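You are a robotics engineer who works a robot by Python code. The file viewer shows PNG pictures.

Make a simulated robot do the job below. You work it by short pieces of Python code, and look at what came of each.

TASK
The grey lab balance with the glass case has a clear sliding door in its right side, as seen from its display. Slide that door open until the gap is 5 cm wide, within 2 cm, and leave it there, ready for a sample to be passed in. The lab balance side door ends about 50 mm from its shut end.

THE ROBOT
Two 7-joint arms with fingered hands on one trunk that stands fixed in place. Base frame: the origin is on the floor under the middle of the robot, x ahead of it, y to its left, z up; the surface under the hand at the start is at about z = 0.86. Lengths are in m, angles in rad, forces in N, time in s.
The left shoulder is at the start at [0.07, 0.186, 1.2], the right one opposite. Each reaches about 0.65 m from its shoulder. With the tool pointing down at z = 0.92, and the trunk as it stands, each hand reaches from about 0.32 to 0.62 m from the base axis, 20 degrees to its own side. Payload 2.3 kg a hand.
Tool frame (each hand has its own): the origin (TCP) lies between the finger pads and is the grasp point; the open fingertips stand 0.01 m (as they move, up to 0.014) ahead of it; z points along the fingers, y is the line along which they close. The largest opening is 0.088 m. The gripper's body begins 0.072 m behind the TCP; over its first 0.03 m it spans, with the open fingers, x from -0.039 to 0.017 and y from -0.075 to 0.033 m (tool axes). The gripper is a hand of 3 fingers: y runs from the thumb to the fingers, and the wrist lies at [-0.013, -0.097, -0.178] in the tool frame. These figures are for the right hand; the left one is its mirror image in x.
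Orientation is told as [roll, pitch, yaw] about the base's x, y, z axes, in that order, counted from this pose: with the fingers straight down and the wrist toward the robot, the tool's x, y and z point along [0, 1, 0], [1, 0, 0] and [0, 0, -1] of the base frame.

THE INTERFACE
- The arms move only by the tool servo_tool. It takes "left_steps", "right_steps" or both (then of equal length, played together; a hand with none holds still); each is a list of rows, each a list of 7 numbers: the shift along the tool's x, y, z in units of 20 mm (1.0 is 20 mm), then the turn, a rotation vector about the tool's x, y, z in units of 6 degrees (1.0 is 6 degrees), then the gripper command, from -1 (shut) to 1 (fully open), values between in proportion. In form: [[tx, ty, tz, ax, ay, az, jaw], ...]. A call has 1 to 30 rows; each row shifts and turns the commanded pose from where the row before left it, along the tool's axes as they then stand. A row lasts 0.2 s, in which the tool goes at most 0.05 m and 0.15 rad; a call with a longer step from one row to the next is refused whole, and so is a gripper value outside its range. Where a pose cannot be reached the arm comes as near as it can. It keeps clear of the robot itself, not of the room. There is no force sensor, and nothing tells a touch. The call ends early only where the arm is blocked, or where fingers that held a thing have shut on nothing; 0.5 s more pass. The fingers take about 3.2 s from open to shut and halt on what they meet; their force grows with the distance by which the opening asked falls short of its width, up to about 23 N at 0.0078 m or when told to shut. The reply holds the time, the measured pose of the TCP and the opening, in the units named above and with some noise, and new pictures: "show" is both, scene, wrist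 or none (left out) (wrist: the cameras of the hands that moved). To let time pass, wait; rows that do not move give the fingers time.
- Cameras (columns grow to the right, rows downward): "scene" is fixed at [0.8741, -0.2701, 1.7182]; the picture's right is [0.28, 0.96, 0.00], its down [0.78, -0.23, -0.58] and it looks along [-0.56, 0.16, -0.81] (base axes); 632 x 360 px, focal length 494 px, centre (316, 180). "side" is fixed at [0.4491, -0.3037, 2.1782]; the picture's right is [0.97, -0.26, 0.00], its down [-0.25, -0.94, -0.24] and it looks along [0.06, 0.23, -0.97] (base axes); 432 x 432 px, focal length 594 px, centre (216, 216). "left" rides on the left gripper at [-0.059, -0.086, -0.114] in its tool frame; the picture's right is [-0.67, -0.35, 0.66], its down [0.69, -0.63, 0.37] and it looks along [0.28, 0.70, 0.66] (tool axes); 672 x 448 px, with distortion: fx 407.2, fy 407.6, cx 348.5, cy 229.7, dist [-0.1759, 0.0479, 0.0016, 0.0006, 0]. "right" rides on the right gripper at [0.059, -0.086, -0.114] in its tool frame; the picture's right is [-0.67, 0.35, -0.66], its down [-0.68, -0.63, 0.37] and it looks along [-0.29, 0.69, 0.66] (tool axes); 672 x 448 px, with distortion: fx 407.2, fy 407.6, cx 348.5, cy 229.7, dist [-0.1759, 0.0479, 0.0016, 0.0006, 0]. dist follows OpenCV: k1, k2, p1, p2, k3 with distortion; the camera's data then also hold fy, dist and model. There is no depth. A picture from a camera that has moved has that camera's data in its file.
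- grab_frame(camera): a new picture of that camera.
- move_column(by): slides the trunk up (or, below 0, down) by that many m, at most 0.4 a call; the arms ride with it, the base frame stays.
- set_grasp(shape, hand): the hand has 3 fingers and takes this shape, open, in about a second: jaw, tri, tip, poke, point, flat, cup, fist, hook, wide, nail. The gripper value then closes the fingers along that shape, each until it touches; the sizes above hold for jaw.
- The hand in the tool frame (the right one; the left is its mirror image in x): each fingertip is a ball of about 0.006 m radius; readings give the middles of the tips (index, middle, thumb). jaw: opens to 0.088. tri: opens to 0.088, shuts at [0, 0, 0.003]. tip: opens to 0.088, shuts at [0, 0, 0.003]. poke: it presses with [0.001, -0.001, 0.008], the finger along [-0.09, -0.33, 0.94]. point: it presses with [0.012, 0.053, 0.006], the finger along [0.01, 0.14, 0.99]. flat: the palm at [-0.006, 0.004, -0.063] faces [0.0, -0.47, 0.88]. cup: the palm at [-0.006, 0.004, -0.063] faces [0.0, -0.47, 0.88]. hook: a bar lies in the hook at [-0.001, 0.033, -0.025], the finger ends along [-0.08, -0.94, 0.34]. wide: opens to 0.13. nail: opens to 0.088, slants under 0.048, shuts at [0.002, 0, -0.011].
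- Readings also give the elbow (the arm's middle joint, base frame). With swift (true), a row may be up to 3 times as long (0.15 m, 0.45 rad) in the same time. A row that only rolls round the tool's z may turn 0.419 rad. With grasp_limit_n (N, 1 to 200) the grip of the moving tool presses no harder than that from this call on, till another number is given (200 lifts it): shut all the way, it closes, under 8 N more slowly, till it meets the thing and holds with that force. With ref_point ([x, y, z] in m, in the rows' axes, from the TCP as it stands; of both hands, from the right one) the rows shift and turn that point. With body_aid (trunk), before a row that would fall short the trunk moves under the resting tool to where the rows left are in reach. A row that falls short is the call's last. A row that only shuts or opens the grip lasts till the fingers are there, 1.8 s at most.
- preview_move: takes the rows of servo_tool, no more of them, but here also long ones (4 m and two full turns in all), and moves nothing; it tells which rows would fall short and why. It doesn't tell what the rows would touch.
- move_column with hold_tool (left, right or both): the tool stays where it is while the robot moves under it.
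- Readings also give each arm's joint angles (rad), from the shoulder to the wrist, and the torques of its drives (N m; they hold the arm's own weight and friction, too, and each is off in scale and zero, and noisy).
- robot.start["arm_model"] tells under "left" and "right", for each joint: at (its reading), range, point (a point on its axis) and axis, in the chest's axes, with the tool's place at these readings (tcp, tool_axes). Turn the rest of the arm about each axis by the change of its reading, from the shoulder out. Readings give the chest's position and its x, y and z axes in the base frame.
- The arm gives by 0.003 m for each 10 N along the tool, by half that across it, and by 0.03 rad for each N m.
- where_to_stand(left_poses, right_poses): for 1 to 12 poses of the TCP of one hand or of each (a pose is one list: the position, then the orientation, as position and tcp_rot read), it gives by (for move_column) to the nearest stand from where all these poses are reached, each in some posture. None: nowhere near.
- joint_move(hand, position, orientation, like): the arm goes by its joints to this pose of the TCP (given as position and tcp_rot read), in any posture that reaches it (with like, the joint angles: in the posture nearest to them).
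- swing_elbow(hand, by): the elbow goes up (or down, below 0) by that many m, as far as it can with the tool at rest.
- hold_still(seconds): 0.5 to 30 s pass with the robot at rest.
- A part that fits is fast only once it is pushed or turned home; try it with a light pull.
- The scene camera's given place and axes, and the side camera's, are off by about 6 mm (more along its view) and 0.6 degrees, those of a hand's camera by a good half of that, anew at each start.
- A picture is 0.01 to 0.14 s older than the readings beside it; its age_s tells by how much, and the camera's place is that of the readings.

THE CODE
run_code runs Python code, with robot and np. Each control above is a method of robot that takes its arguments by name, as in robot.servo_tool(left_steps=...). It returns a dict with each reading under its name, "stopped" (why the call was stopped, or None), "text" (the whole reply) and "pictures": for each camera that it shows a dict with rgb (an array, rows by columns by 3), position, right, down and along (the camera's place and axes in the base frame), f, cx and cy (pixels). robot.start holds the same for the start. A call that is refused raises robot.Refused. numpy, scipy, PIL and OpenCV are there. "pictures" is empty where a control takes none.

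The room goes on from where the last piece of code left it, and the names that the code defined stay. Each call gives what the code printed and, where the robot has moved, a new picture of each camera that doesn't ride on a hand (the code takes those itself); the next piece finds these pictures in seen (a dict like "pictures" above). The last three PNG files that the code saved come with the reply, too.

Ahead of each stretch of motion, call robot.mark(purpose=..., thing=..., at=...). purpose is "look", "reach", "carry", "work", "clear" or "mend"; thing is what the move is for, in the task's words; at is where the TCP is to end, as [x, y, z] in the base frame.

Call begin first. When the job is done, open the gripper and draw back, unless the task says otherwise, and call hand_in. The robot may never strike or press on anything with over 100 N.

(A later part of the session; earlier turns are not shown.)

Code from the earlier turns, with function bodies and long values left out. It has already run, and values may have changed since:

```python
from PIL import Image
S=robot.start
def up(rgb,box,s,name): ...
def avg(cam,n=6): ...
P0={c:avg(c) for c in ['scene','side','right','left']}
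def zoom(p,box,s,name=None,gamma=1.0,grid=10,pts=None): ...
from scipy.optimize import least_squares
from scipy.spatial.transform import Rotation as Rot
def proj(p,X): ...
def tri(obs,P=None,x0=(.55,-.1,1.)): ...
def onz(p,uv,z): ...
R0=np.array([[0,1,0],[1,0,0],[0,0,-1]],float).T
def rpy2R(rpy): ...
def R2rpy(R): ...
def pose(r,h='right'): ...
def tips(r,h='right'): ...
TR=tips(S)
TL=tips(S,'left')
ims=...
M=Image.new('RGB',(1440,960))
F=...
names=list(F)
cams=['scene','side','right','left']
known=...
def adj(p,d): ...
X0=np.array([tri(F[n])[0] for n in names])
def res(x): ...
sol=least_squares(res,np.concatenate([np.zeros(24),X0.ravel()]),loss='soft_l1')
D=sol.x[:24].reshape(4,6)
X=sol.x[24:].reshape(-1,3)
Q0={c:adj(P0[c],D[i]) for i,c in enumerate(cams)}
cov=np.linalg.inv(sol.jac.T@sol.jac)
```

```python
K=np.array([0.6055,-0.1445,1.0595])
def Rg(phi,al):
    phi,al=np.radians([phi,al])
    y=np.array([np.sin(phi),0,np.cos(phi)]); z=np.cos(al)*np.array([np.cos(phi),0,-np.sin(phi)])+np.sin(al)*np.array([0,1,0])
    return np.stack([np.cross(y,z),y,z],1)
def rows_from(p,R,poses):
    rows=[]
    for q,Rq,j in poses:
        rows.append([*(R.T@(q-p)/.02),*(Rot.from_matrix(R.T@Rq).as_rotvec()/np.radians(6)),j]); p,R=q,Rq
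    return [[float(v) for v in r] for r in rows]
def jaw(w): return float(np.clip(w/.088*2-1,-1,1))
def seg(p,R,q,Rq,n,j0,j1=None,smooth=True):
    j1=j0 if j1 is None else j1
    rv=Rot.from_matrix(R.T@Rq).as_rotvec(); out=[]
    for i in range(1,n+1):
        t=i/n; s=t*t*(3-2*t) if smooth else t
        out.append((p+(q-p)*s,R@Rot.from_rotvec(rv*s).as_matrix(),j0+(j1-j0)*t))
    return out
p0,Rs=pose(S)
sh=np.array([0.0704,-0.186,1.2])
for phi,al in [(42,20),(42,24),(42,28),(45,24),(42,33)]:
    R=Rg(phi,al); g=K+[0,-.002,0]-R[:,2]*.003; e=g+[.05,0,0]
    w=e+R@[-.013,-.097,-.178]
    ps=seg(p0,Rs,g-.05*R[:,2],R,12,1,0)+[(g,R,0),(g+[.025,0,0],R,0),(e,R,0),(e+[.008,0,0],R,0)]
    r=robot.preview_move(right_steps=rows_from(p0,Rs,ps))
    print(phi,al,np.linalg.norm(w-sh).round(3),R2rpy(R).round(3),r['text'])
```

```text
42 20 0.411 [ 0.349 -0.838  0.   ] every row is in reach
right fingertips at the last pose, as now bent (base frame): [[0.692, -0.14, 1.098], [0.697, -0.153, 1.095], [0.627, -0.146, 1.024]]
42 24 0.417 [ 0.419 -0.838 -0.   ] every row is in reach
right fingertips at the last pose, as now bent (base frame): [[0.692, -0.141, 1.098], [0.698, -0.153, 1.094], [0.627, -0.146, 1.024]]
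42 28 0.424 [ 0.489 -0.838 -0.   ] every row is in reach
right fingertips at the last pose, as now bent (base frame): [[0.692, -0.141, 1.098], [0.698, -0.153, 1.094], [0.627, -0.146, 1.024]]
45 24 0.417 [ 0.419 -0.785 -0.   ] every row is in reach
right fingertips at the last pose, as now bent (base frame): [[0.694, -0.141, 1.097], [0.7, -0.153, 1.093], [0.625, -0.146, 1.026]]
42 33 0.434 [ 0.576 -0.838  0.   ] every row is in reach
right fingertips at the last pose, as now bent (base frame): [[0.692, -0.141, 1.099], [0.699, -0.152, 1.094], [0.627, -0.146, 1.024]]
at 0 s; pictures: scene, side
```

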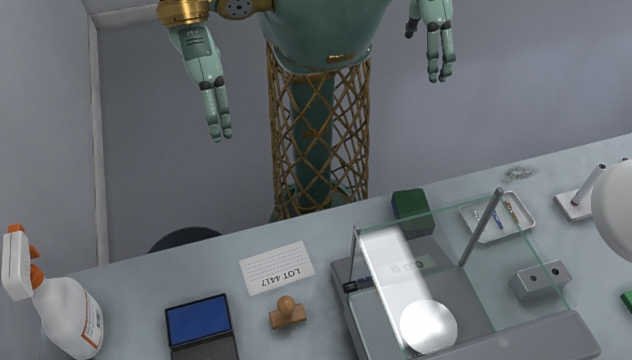

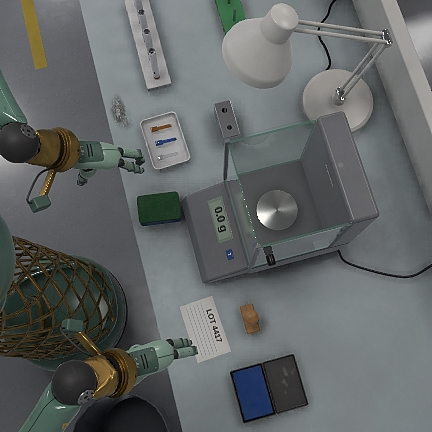

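```python
RG=Rg(42,27); G=K+np.array([0,-.001,0])-RG[:,2]*.003
pre=G-.045*RG[:,2]
robot.mark(purpose="reach",thing="knob of the lab balance side door",at=[float(v) for v in G])
r=robot.set_grasp(shape="tip",hand="right"); print(r['right_fingertips'],r['right_position'],r['right_tcp_rot'])
p0,Rs=pose(r)
ps=seg(p0,Rs,pre,RG,14,1,jaw(.04))
r=robot.servo_tool(right_steps=rows_from(p0,Rs,ps),show="wrist"); print(r['text']); print(pre,R2rpy(RG))
r1=r
P1={c:avg(c,5) for c in ['scene','side','right','left']}
zoom(P1['right'],(0,0,672,448),2,'r.png',gamma=.7,grid=50,pts=proj(P1['right'],np.vstack([K,tips(r)])))
zoom(P1['side'],(170,200,330,360),6,'s.png',gamma=.7,grid=20,pts=proj(Q0['side'],np.vstack([K,tips(r)])))
zoom(P1['scene'],(240,160,400,320),6,'c.png',gamma=.7,grid=20,pts=proj(Q0['scene'],np.vstack([K,tips(r)])))
```

```text
[[0.0007, 0.049, 0.0026], [-0.0081, -0.0027, -0.035], [-0.0006, -0.0496, 0.0013]] [0.37, -0.2668, 1.2194] [0.005, 0.004, 0.0]
time: 5.1
left_position: [0.3624, 0.0394, 1.234]
left_tcp_rot: [0.003, 0.002, -0.001]
left_width: 0.0877
left_shape: jaw
left_fingertips: [[-0.0056, 0.0494, 0.0021], [0.0091, 0.0499, 0.0027], [0.0004, -0.0495, 0.0011]]
left_joint angles: [2.566, 0.396, 1.386, 1.775, 1.874, 1.464, -1.808]
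left_joint torques: [3.94, 0.54, 1.8, -2.12, -0.34, -0.14, 0.01]
left_elbow: [0.1903, 0.2524, 1.3851]
right_position: [0.5726, -0.1659, 1.0877]
right_tcp_rot: [0.468, -0.838, 0.006]
right_width: 0.0383
right_shape: tip
right_fingertips: [[0.0001, 0.0262, 0.004], [-0.0074, -0.0028, -0.0398], [0.0002, -0.0264, 0.0029]]
right_joint angles: [0.822, 0.866, 2.307, 1.621, -2.875, -0.236, 1.143]
right_joint torques: [7.02, 1.1, 3.87, 2.11, -0.08, 0.42, 0.04]
right_elbow: [0.2013, -0.3514, 1.1032]
right joints allow a turn about the tool's z of: [0.175, -1.396]
trunk travel left (down, up): [-0.758, 0.082]
chest position: [0.0059, -0.0025, 1.2007]
chest axes: [[1.0, 0.0, -0.0046], [0.0, 1.0, 0.0014], [0.0046, -0.0014, 1.0]]
[ 0.57371695 -0.16729154  1.08811759] [ 0.4712389  -0.83775804  0.        ]
at 5 s; pictures: scene, side, r.png, s.png, c.png
```

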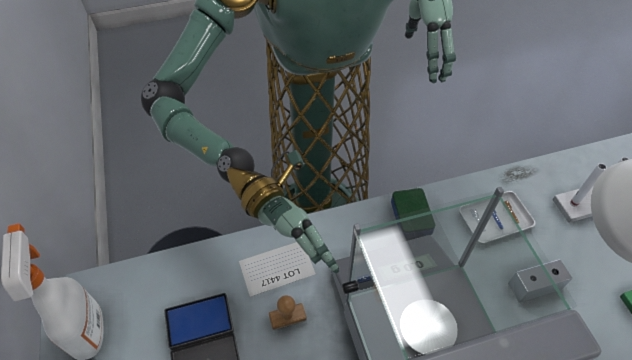

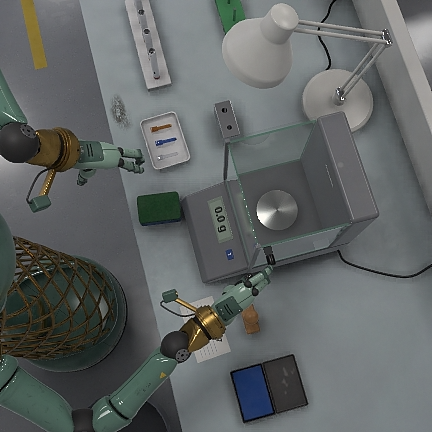

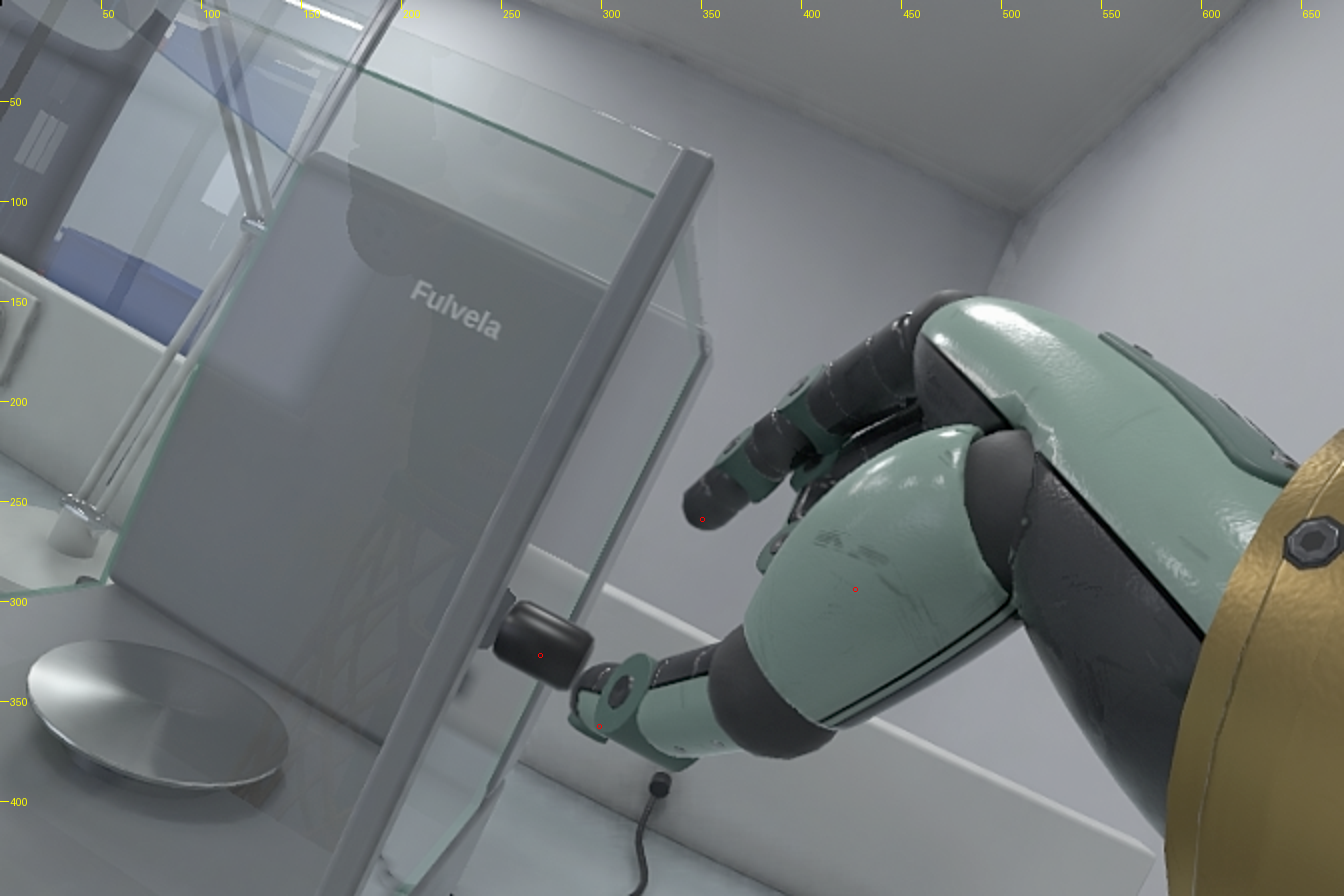

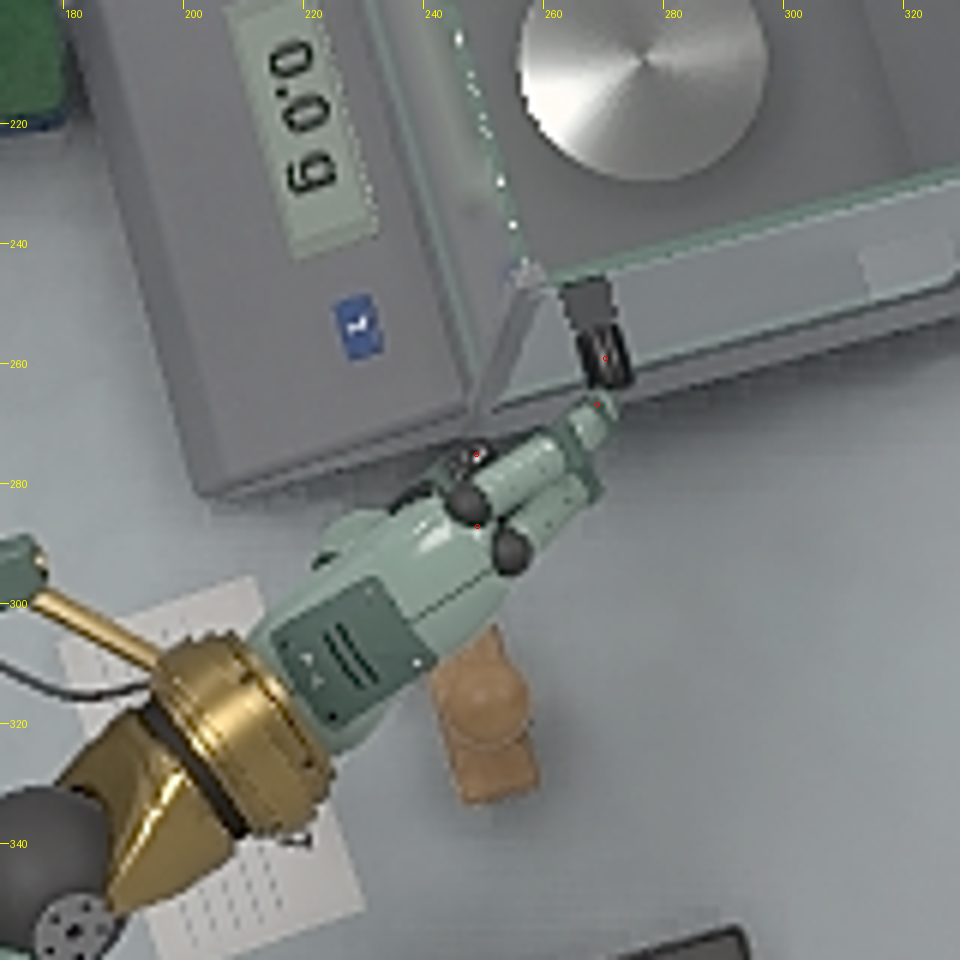

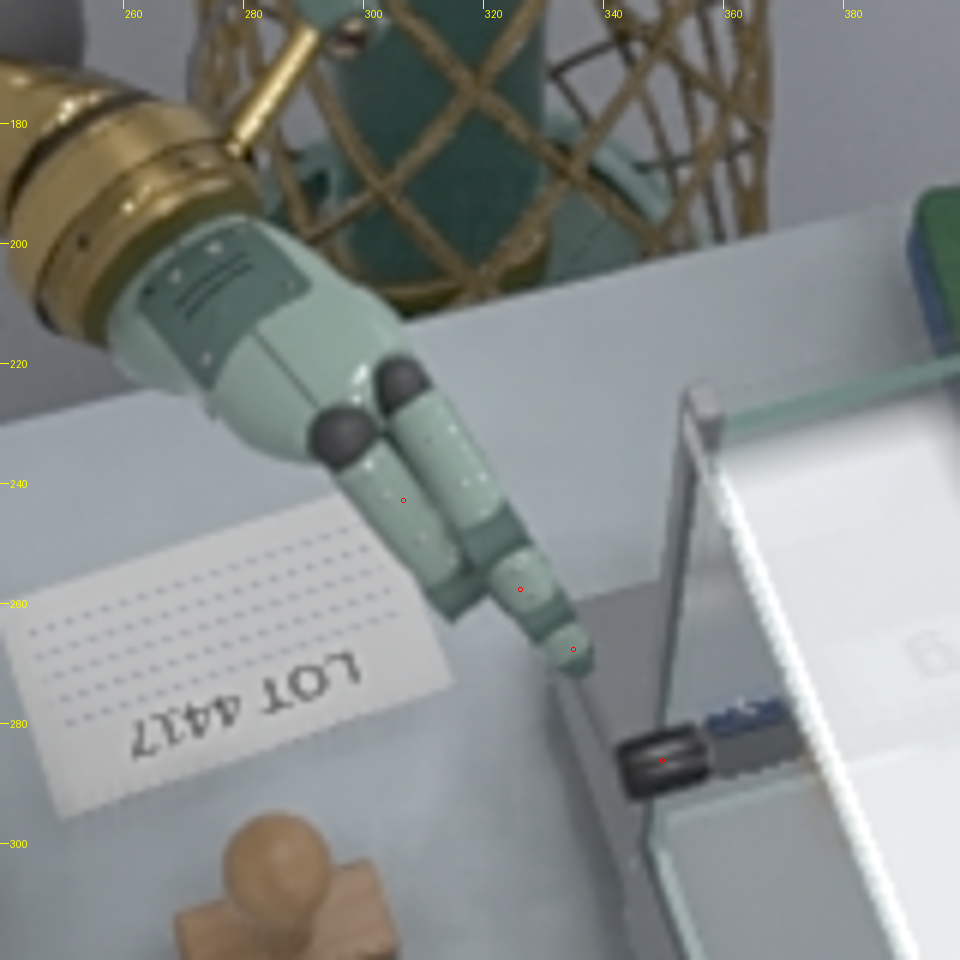

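```python
AM=S['arm_model']['right']
def fk(q,r):
    T=np.eye(4); pts=[]
    for a,p,d in zip(AM['axis'],AM['point'],np.array(q)-AM['at']):
        a=np.array(a)/np.linalg.norm(a); p=np.array(p); pts.append(T[:3,:3]@p+T[:3,3])
        M=np.eye(4); M[:3,:3]=Rot.from_rotvec(a*d).as_matrix(); M[:3,3]=p-M[:3,:3]@p; T=T@M
    C=np.array(r['chest axes']).T; c=np.array(r['chest position'])
    return c+C@(T[:3,:3]@AM['tcp']+T[:3,3]), C@T[:3,:3]@np.array(AM['tool_axes']).T, c+np.array(pts)@C.T
q=np.array(r1['right_joint angles']); pf,Rf,pts=fk(q,r1); print(pf,R2rpy(Rf),pts[3])
off=pf-pose(r1)[0]
lo,hi=np.array(AM['range']).T
for t in [pre+(G-pre)*s for s in (.33,.66,1)]+[G+[d,0,0] for d in (.0125,.025,.0375,.05,.055)]:
    q0=np.clip(q,lo+1e-4,hi-1e-4)
    def f(x):
        p,R,_=fk(x,r1); return np.concatenate([(p-off-t)*1000,Rot.from_matrix(R.T@RG).as_rotvec()*200,(x-q0)*.5])
    s=least_squares(f,q0,bounds=(lo,hi)); q=s.x; print(t.round(3),q.round(2),np.abs(s.fun[:6]).max().round(2),fk(q,r1)[2][3].round(3))
p1,R1=pose(r1)
ps=seg(pre,RG,G,RG,6,jaw(.04))+seg(G,RG,G+[.052,0,0],RG,12,jaw(.04))
print(robot.preview_move(right_steps=rows_from(pre,RG,ps))['text'])
print(G+[.052,0,0]+np.array(r1['right_fingertips'])@RG.T)
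# hand camera corrected
Rs0=pose(S)[1]
dT=np.concatenate([Rs0.T@D[2,:3],Rs0.T@D[2,3:]])
def handcam(p,r):
    R=pose(r)[1]; return adj(p,np.concatenate([R@dT[:3],R@dT[3:]]))
H1=handcam(P1['right'],r1)
th=np.linspace(0,2*np.pi,16,endpoint=False)
def knobpts(K): return np.vstack([K+np.stack([.008*np.cos(th),0*th+dy,.008*np.sin(th)],1) for dy in (-.01,.01)])
zoom(P1['right'],(220,220,400,400),6,'r.png',gamma=.7,grid=20,pts=proj(H1,np.vstack([K,tips(r1),knobpts(K)])))
```

```text
[ 0.56900848 -0.16505522  1.08907424] [ 0.46253615 -0.84086191  0.00804114] [ 0.20028704 -0.34951599  1.10206421]
[ 0.584 -0.161  1.079] [ 0.83  0.8   2.3   1.54 -2.86 -0.21  1.1 ] 0.0 [ 0.209 -0.339  1.097]
[ 0.593 -0.154  1.07 ] [ 0.84  0.74  2.3   1.46 -2.86 -0.18  1.06] 0.0 [ 0.216 -0.328  1.092]
[ 0.604 -0.147  1.061] [ 0.85  0.68  2.29  1.37 -2.86 -0.15  1.03] 0.0 [ 0.224 -0.316  1.088]
[ 0.616 -0.147  1.061] [ 0.92  0.65  2.23  1.27 -2.84 -0.1   1.03] 0.0 [ 0.234 -0.31   1.095]
[ 0.629 -0.147  1.061] [ 0.99  0.61  2.16  1.16 -2.82 -0.05  1.04] 0.0 [ 0.244 -0.302  1.103]
[ 0.641 -0.147  1.061] [ 1.06  0.57  2.08  1.03 -2.8   0.02  1.06] 0.0 [ 0.255 -0.293  1.112]
[ 0.654 -0.147  1.061] [ 1.14  0.52  1.99  0.88 -2.78  0.09  1.11] 0.0 [ 0.266 -0.281  1.121]
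[ 0.659 -0.147  1.061] [ 1.17  0.49  1.95  0.82 -2.78  0.13  1.13] 0.0 [ 0.27  -0.275  1.125]
every row is in reach
right fingertips at the last pose, as now bent (base frame): [[0.674, -0.144, 1.079], [0.628, -0.171, 1.081], [0.638, -0.145, 1.04]]
[[ 0.67565963 -0.14495691  1.07840457]
 [ 0.62978316 -0.17152424  1.08068858]
 [ 0.63970126 -0.1453672   1.04000135]]
at 5 s; pictures: scene, side, r.png
```

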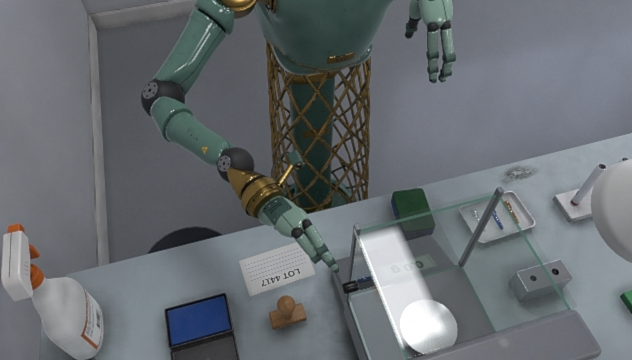

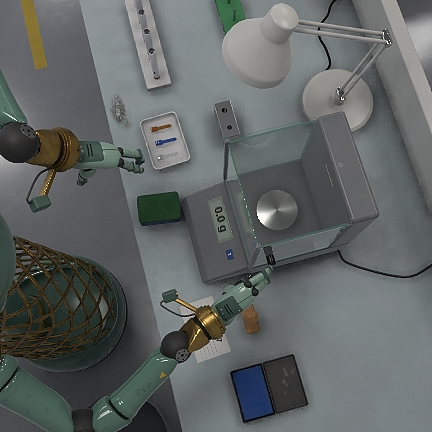

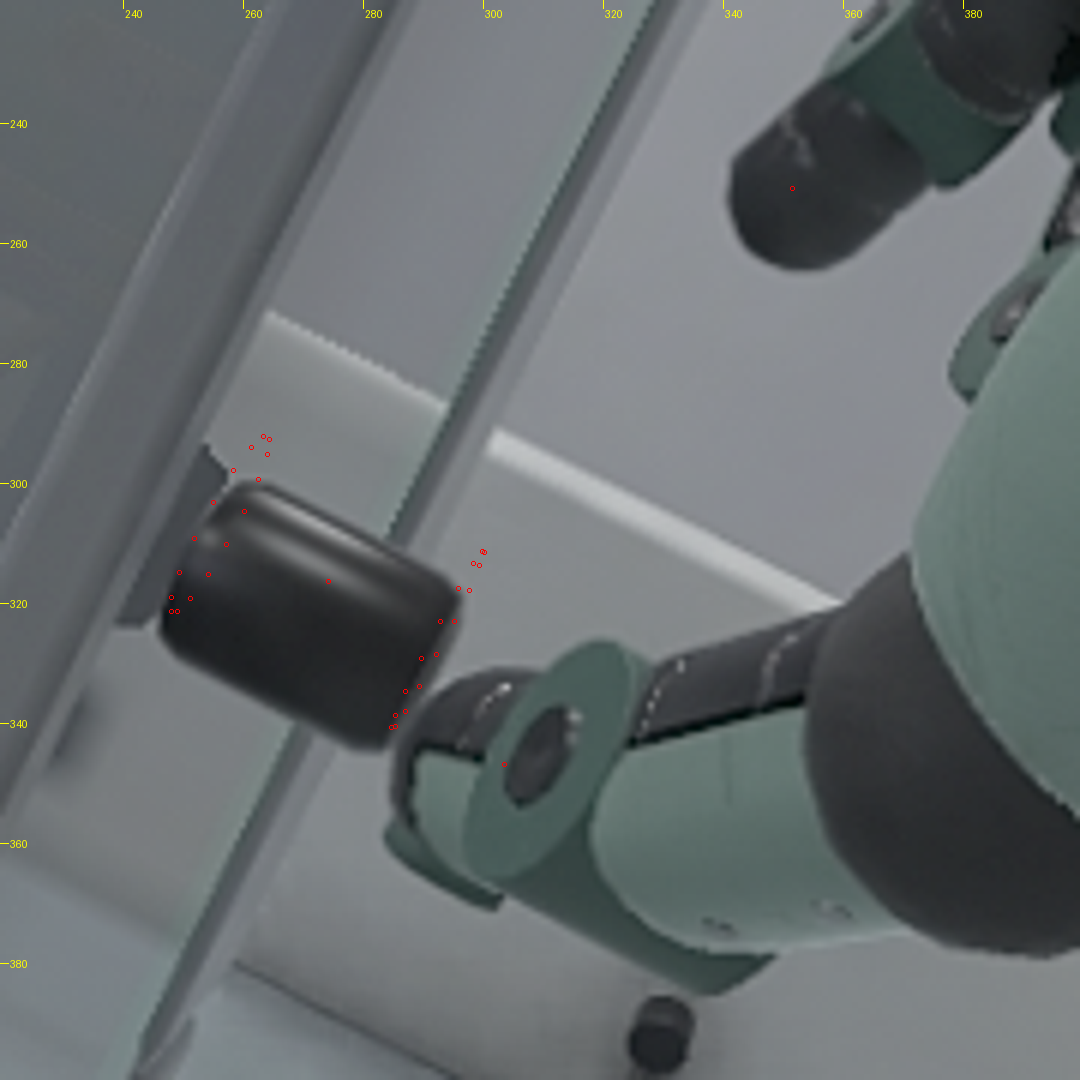

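```python
F['postR_top']=dict(scene=(356.5,226),side=(257.3,245.5)); names=list(F)
obs1={'knob':(271.7,322),'pan':(79,355.5),'plug':(329.8,393.2),'postR_top':(348,79)}
T1=tips(r1)
def res2(x):
    Dd=x[:24].reshape(4,6); e=x[24:30]; X=x[30:].reshape(-1,3)
    r=list(res(np.concatenate([x[:24],x[30:]])))
    dT=np.concatenate([R1@Rs0.T@Dd[2,:3],R1@Rs0.T@Dd[2,3:]])
    H=adj(P1['right'],dT); He=adj(H,e)
    for n,uv in obs1.items(): r+=list((proj(He,X[names.index(n)])[0]-uv)/(.6 if n in('knob','plug') else 2))
    r+=list((proj(H,T1[0])[0]-(353,252.3))/1.5)+list((proj(H,T1[2])[0]-(301,348))/4)
    r+=list((proj(adj(P0['scene'],Dd[0]),T1[0])[0]-(334.7,268.3))/.8)
    r+=list((proj(adj(P0['side'],Dd[1]),T1[0])[0]-(269.2,268))/.8)
    r+=list(e[:3]/.0007)+list(e[3:]/.002)
    return np.array(r)
x0=np.concatenate([D.ravel(),np.zeros(6),X.ravel(),[.5748,-.1315,1.17]])
sol2=least_squares(res2,x0,loss='soft_l1'); D2=sol2.x[:24].reshape(4,6); X2=sol2.x[30:].reshape(-1,3)
print(D2.round(4),sol2.x[24:30].round(4),sol2.fun[-22:].round(1)); print(X2[0],X2[-1],X2[4])
Q0={c:adj(P0[c],D2[i]) for i,c in enumerate(cams)}
dT=np.concatenate([Rs0.T@D2[2,:3],Rs0.T@D2[2,3:]])
for c,z,uvs in [('side',.94,[(252,267.7),(329,246.5)]),('side',1.155,[(262,246.5),(348,223.7)]),('scene',.94,[(348,302),(368,358)]),('scene',1.155,[(360,240),(404,350)]),('side',1.168,[(257.3,245.5),(227,140)]),('scene',1.168,[(356.5,226),(499,190)])]:
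    a,b=[onz(Q0[c],uv,z) for uv in uvs]; print(c,a,b,np.degrees(np.arctan2(*(b-a)[1::-1])).round(2))
rr=[robot.grab_frame(camera='side') for i in range(5)]
print(rr[0].keys())
if 'right_position' in rr[0]: print(np.mean([x['right_position'] for x in rr],0),np.mean([x['right_tcp_rot'] for x in rr],0))
```

```text
[[-0.0081 -0.0001 -0.0049 -0.0011  0.0014  0.0001]
 [-0.001  -0.0016  0.0021  0.0005 -0.0045  0.0007]
 [-0.006   0.0006  0.0044  0.0032  0.0076 -0.0022]
 [ 0.0031  0.001  -0.0012 -0.0003  0.0029  0.0074]] [ 0.0003  0.0001  0.0004  0.0006 -0.0014  0.001 ] [-0.1 -0.2  1.1  0.1 -0.5 -0.4  0.4  0.2 -0.5 -0.2  0.6  0.3  0.1 -0.6
  0.2 -1.2  0.5  0.1  0.6  0.3 -0.7  0.5]
[ 0.6050649  -0.14399315  1.05802158] [ 0.57415929 -0.13070158  1.16895743] [ 0.40852669 -0.1644337   0.86136459]
side [ 0.5791 -0.1341  0.94  ] [ 0.75   -0.1325  0.94  ] 0.54
side [ 0.5837 -0.1321  1.155 ] [ 0.7428 -0.1318  1.155 ] 0.11
scene [ 0.5831 -0.1329  0.94  ] [ 0.6767 -0.1321  0.94  ] 0.49
scene [ 0.5874 -0.1299  1.155 ] [ 0.7324 -0.129   1.155 ] 0.36
side [ 0.5745 -0.1305  1.168 ] [0.575  0.0715 1.168 ] 89.86
scene [ 0.5736 -0.1307  1.168 ] [0.5749 0.0704 1.168 ] 89.63
dict_keys(['stopped', 'text', 'taken', 'pictures'])
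at 5 s; pictures: none, as the robot has not moved
```

```python
K=np.array([0.6051,-0.144,1.058])
G=K+np.array([0,-.001,0])-RG[:,2]*.0030
ps=seg(p1,R1,G,RG,7,jaw(.04))
r=robot.servo_tool(right_steps=rows_from(p1,R1,ps)); r2=r
def rep(r): print({k:r[k] for k in ['time','stopped','right_position','right_tcp_rot','right_width','right_fingertips','right_joint angles','right_joint torques']}); print(tips(r).round(4))
rep(r); print(G)
def look(r,Kk):
    P={c:avg(c,4) for c in ['scene','side','right','left']}
    zoom(P['right'],(200,150,480,420),4,'r.png',gamma=.7,grid=20,pts=proj(handcam(P['right'],r),np.vstack([Kk,tips(r)[[0,2]]])))
    ims=[zoom(P['side'],(235,220,315,300),7,gamma=.7,grid=20,pts=proj(Q0['side'],np.vstack([Kk,tips(r)[[0,2]]]))),
    zoom(P['scene'],(315,250,395,330),7,gamma=.7,grid=20,pts=proj(Q0['scene'],np.vstack([Kk,tips(r)[[0,2]]]))),
    zoom(P['left'],(470,0,550,80),7,gamma=.7,grid=20,pts=proj(Q0['left'],np.vstack([Kk,tips(r)[[0,2]]])))]
    M=Image.new('RGB',(1680,560))
    for i,im in enumerate(ims): M.paste(im,(i*560,0))
    M.save('m.png'); return P
P2=look(r,K)
```

```text
{'time': 6.9, 'stopped': None, 'right_position': [0.6027, -0.1458, 1.0605], 'right_tcp_rot': [0.468, -0.838, 0.004], 'right_width': 0.0383, 'right_fingertips': [[0.0001, 0.0262, 0.004], [-0.0074, -0.0028, -0.0398], [0.0002, -0.0264, 0.0029]], 'right_joint angles': [0.838, 0.672, 2.32, 1.382, -2.805, -0.155, 0.946], 'right_joint torques': [8.84, 0.69, 3.17, 2.36, -0.01, 0.56, 0.0]}
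[[ 0.6228 -0.1438  1.0776]
 [ 0.577  -0.1705  1.0799]
 [ 0.5869 -0.1444  1.0392]]
[ 0.60311356 -0.14636197  1.0597886 ]
at 7 s; pictures: scene, side, r.png, m.png
```

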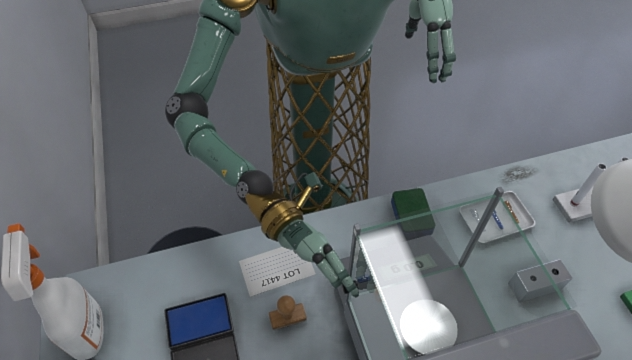

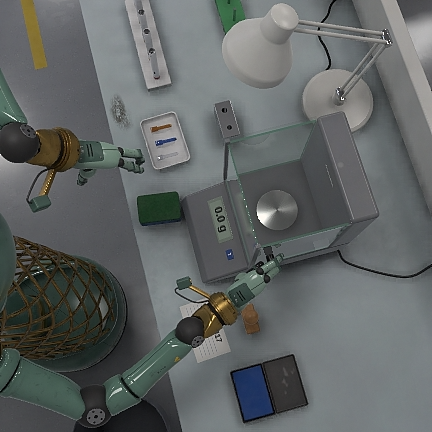

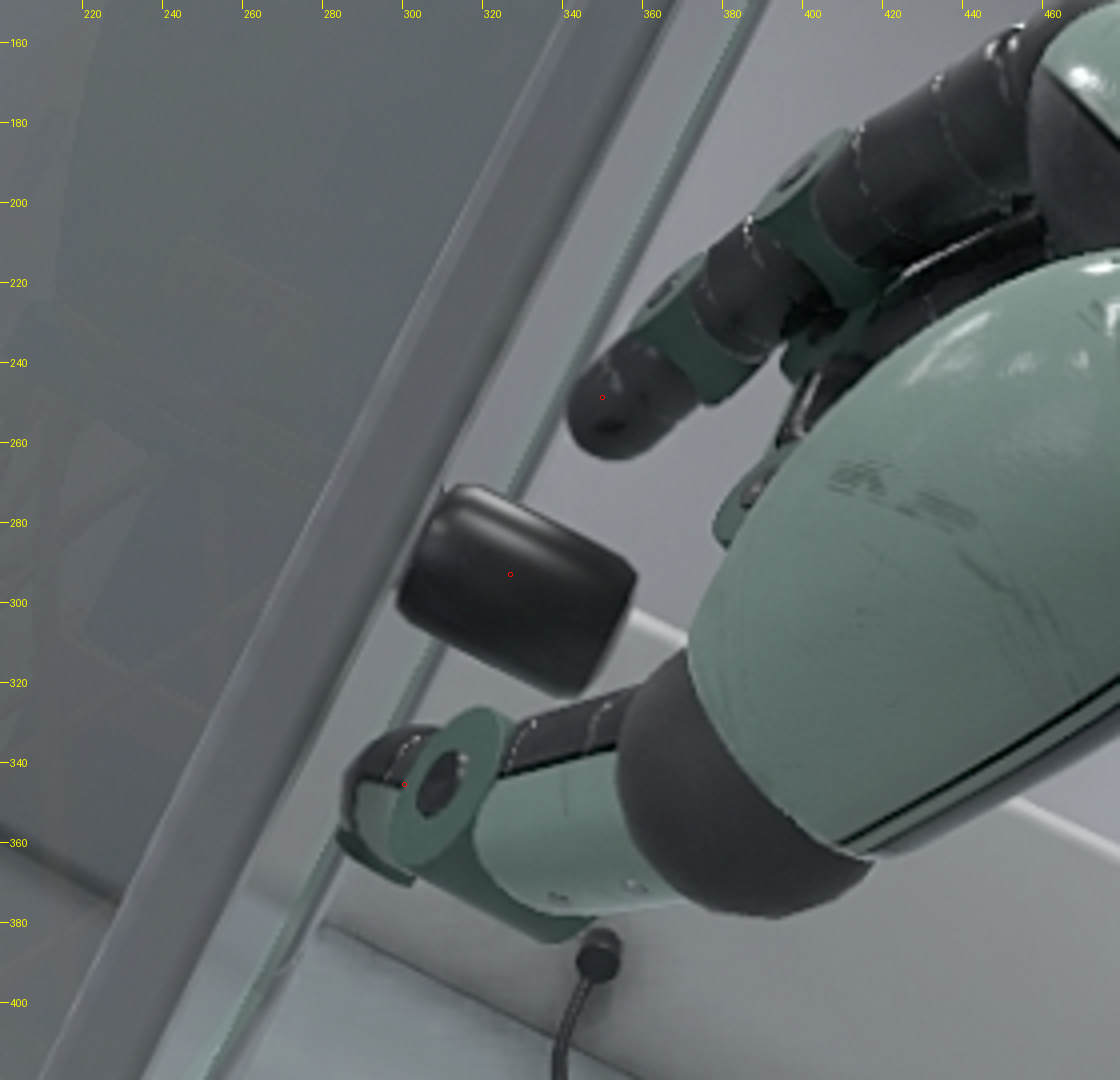

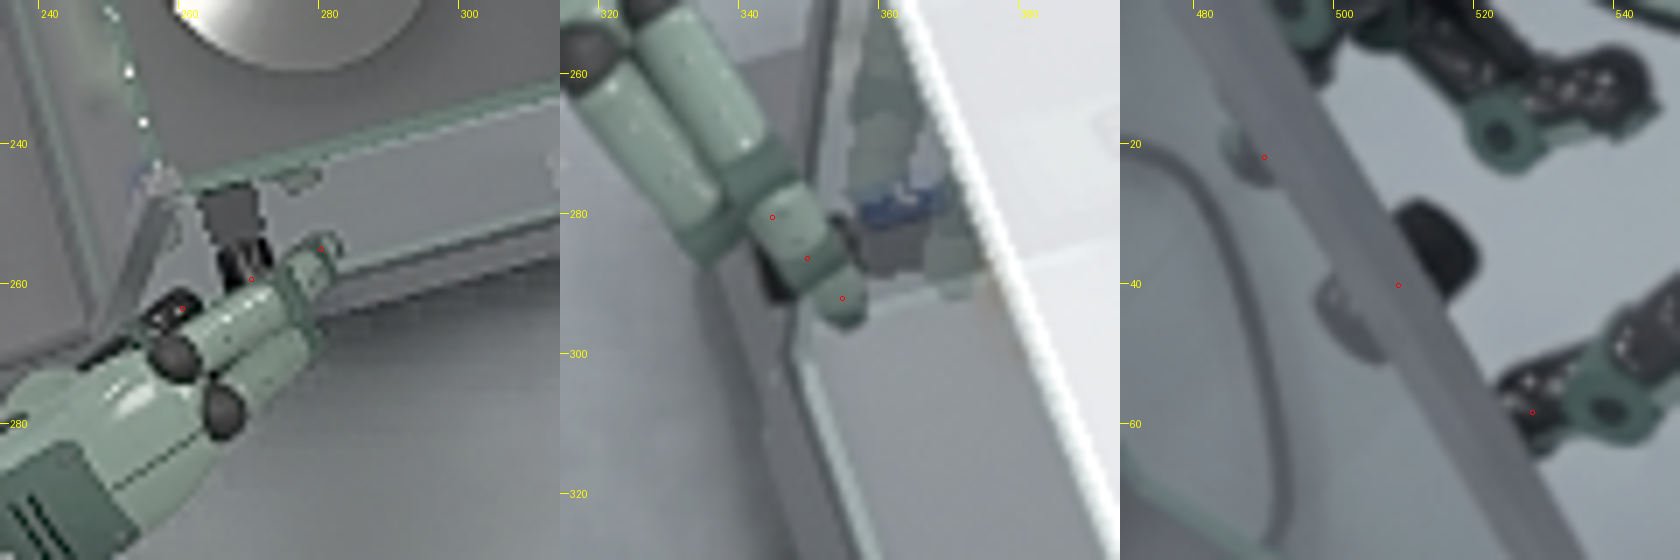

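```python
r=robot.servo_tool(right_steps=[[0,0,0,0,0,0,-1]],grasp_limit_n=12); r3=r; rep(r)
P3=look(r,K)
```

```text
{'time': 8.8, 'stopped': None, 'right_position': [0.603, -0.1458, 1.0603], 'right_tcp_rot': [0.468, -0.836, 0.005], 'right_width': 0.0082, 'right_fingertips': [[-0.0005, 0.0105, 0.0037], [-0.0072, -0.0038, -0.0454], [0.0002, -0.0124, 0.0025]], 'right_joint angles': [0.838, 0.672, 2.318, 1.382, -2.803, -0.155, 0.946], 'right_joint torques': [8.1, 1.24, 3.67, 2.76, -0.01, 0.54, 0.03]}
[[ 0.6127 -0.1445  1.0657]
 [ 0.5729 -0.1729  1.0825]
 [ 0.5963 -0.1445  1.0497]]
at 9 s; pictures: scene, side, r.png, m.png
```

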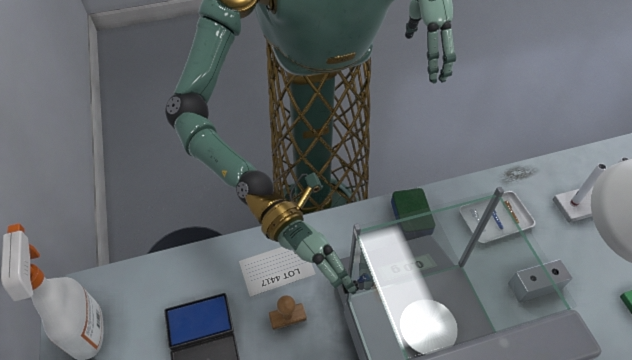

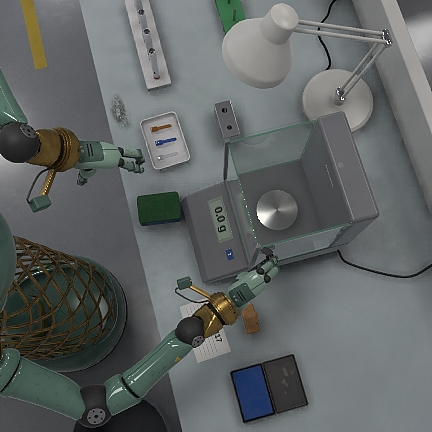

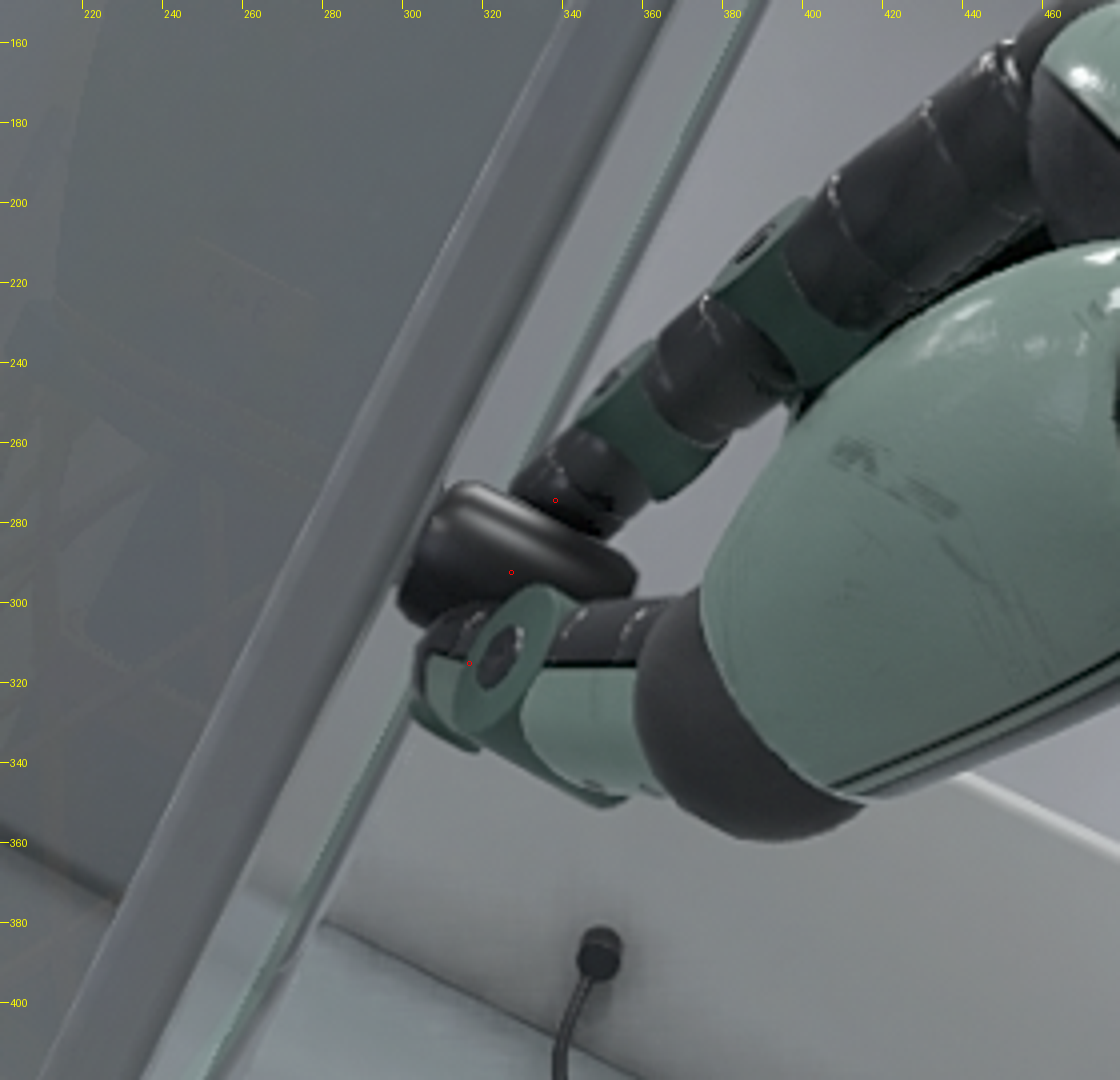

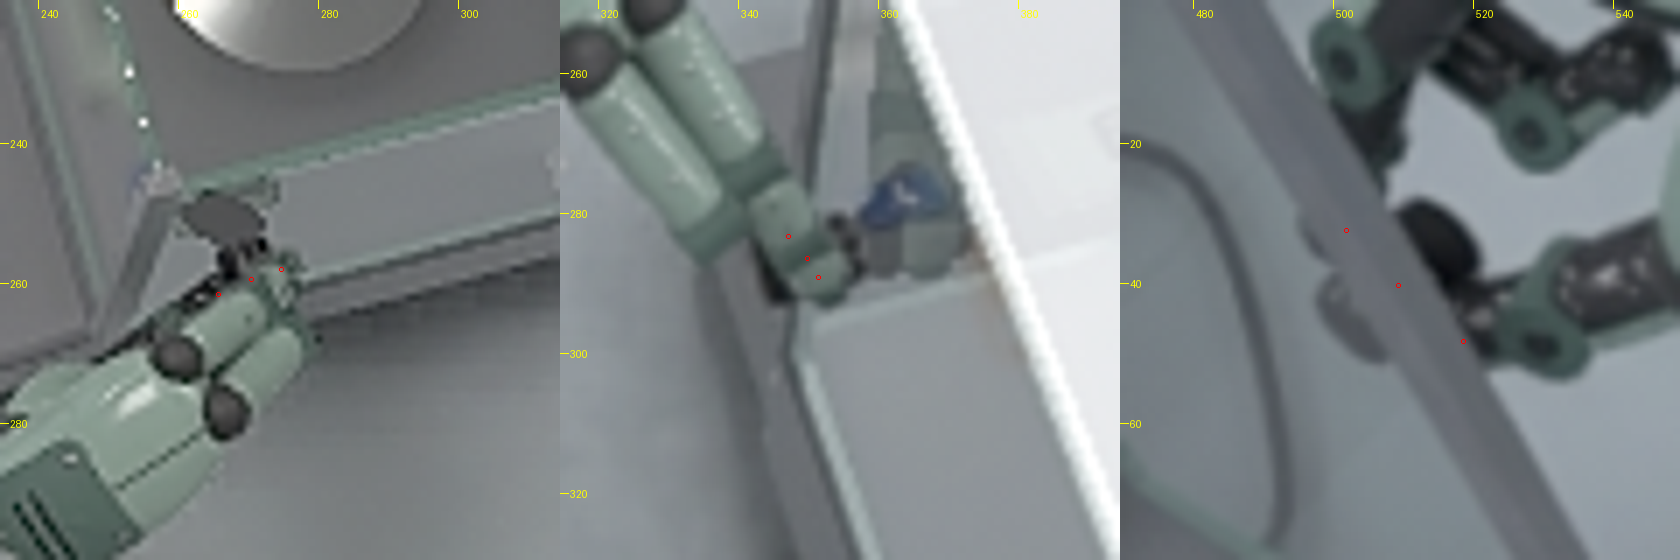

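```python
p3,R3=pose(r3)
E=p3+np.array([.051,.0001,0])
robot.mark(purpose="work",thing="lab balance side door",at=[float(v) for v in E])
r=robot.servo_tool(right_steps=rows_from(p3,R3,seg(p3,R3,E,R3,12,-1))); r4=r; rep(r)
P4=look(r,K+[.05,0,0])
```

```text
{'time': 11.8, 'stopped': None, 'right_position': [0.6556, -0.1464, 1.0606], 'right_tcp_rot': [0.469, -0.836, -0.004], 'right_width': 0.0082, 'right_fingertips': [[0.0006, 0.0097, 0.0043], [-0.007, -0.0021, -0.0491], [0.0003, -0.0136, 0.0029]], 'right_joint angles': [1.185, 0.527, 1.888, 0.88, -2.342, 0.108, 0.744], 'right_joint torques': [10.85, 1.0, 3.75, 1.1, 0.03, 0.66, 0.05]}
[[ 0.6648 -0.144   1.0654]
 [ 0.6239 -0.1747  1.0863]
 [ 0.6483 -0.1448  1.0489]]
at 12 s; pictures: scene, side, r.png, m.png
```

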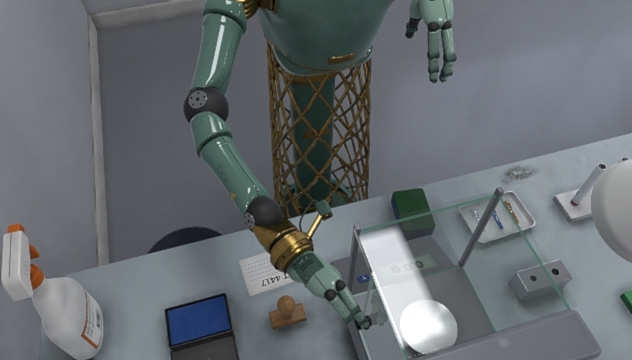

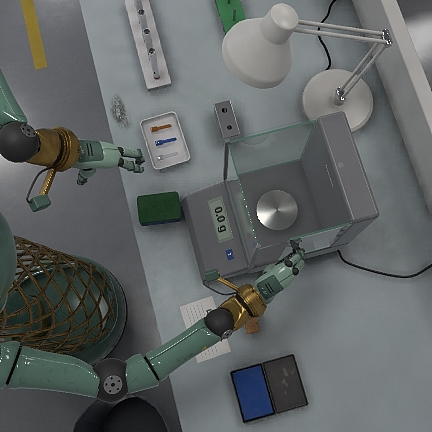

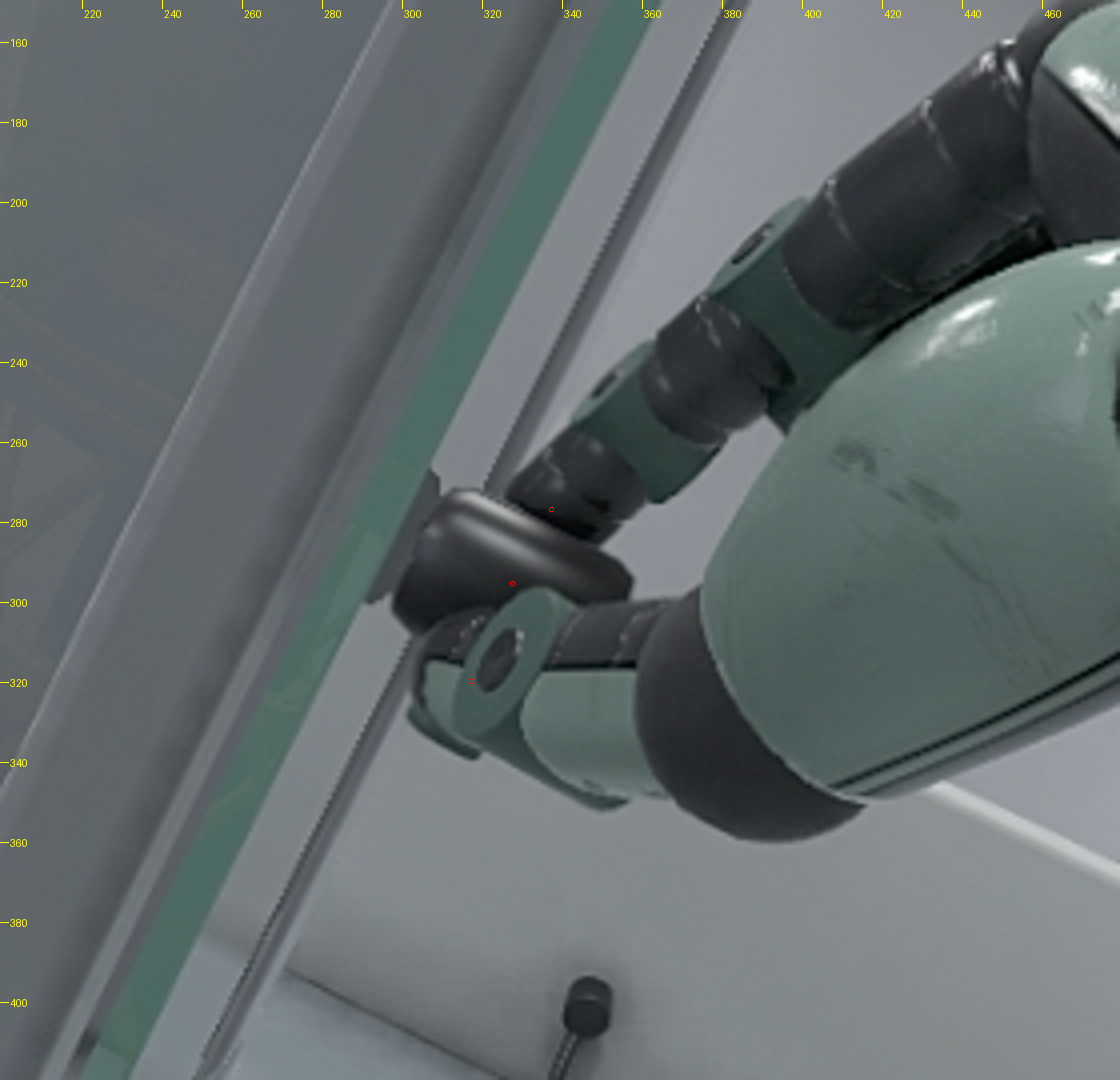

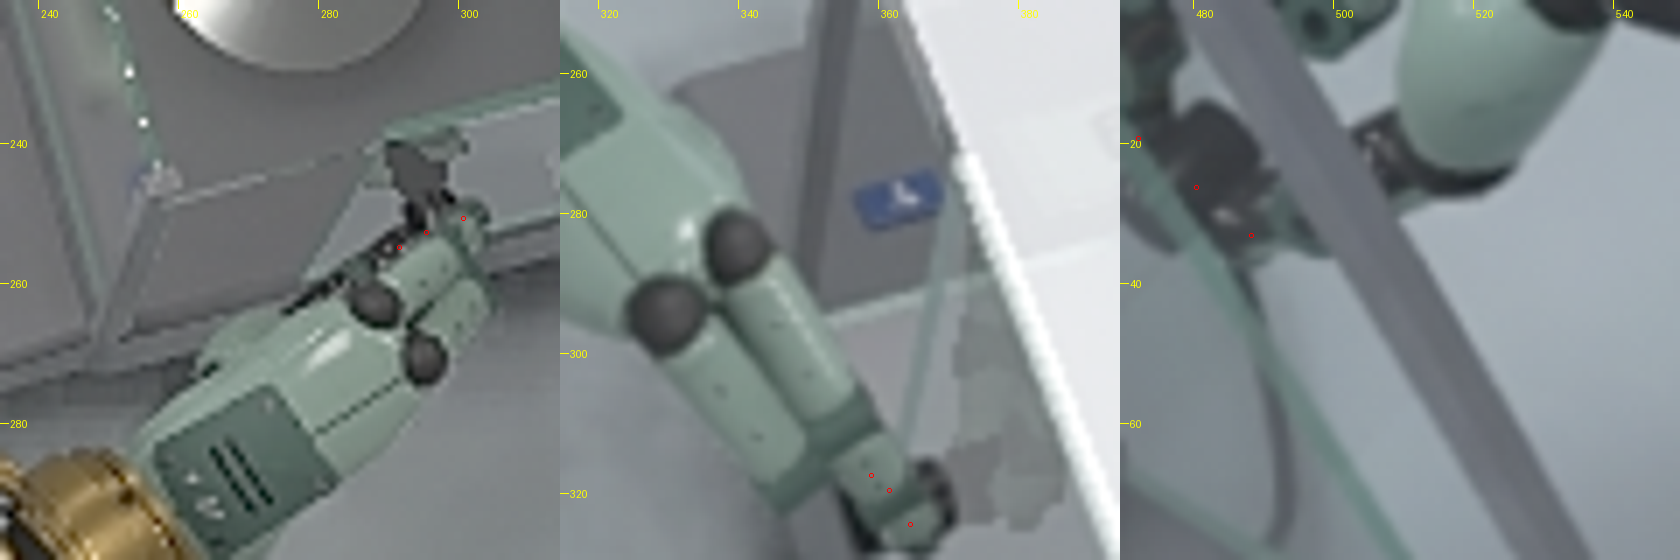

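```python
p4,R4=pose(r4)
B=p4-.18*R4[:,2]+np.array([0,-.02,0])
ps=[(p4,R4,jaw(.04))]+seg(p4,R4,B,R4,11,jaw(.04),1)
rows=rows_from(p4,R4,ps); rows[0][:6]=[0]*6
pv=robot.preview_move(right_steps=rows)['text']; print(pv)
if pv.startswith('every row'):
    robot.mark(purpose="clear",thing="lab balance side door",at=[float(v) for v in B])
    r=robot.servo_tool(right_steps=rows); r5=r; rep(r)
    P5={c:avg(c,5) for c in ['scene','side','right','left']}
    Ks=np.array([K+[d,0,0] for d in (0,.03,.05,.07)])
    ims=[zoom(P5['side'],(235,215,315,295),7,gamma=.7,grid=10,pts=proj(Q0['side'],Ks)),zoom(P5['scene'],(320,265,400,345),7,gamma=.7,grid=10,pts=proj(Q0['scene'],Ks)),zoom(P5['left'],(450,0,530,80),7,gamma=.7,grid=10,pts=proj(Q0['left'],Ks))]
    M=Image.new('RGB',(1680,560))
    for i,im in enumerate(ims): M.paste(im,(i*560,0))
    M.save('m.png')
    zoom(P5['right'],(0,0,672,448),2,'r.png',gamma=.7,grid=50,pts=proj(handcam(P5['right'],r),Ks))
    d=np.abs(P5['side']['rgb'].astype(int)-P0['side']['rgb']).max(2)
    Image.fromarray(np.clip(d*4,0,255).astype(np.uint8)).resize((864,864)).save('d.png')
```

```text
every row is in reach
right fingertips at the last pose, as now bent (base frame): [[0.543, -0.245, 1.174], [0.502, -0.276, 1.194], [0.527, -0.246, 1.157]]
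{'time': 16.3, 'stopped': None, 'right_position': [0.5336, -0.2479, 1.1693], 'right_tcp_rot': [0.471, -0.836, -0.003], 'right_width': 0.0823, 'right_fingertips': [[-0.0006, 0.0491, 0.0015], [-0.0072, -0.003, -0.0401], [0.0006, -0.0496, 0.001]], 'right_joint angles': [1.255, 1.307, 1.953, 1.745, -2.061, -0.129, 0.728], 'right_joint torques': [5.58, 0.7, 4.39, 0.49, -0.05, 0.57, 0.03]}
[[ 0.5677 -0.2479  1.2047]
 [ 0.5074 -0.2724  1.1888]
 [ 0.5008 -0.2468  1.1321]]
at 16 s; pictures: scene, side, m.png, r.png, d.png
```

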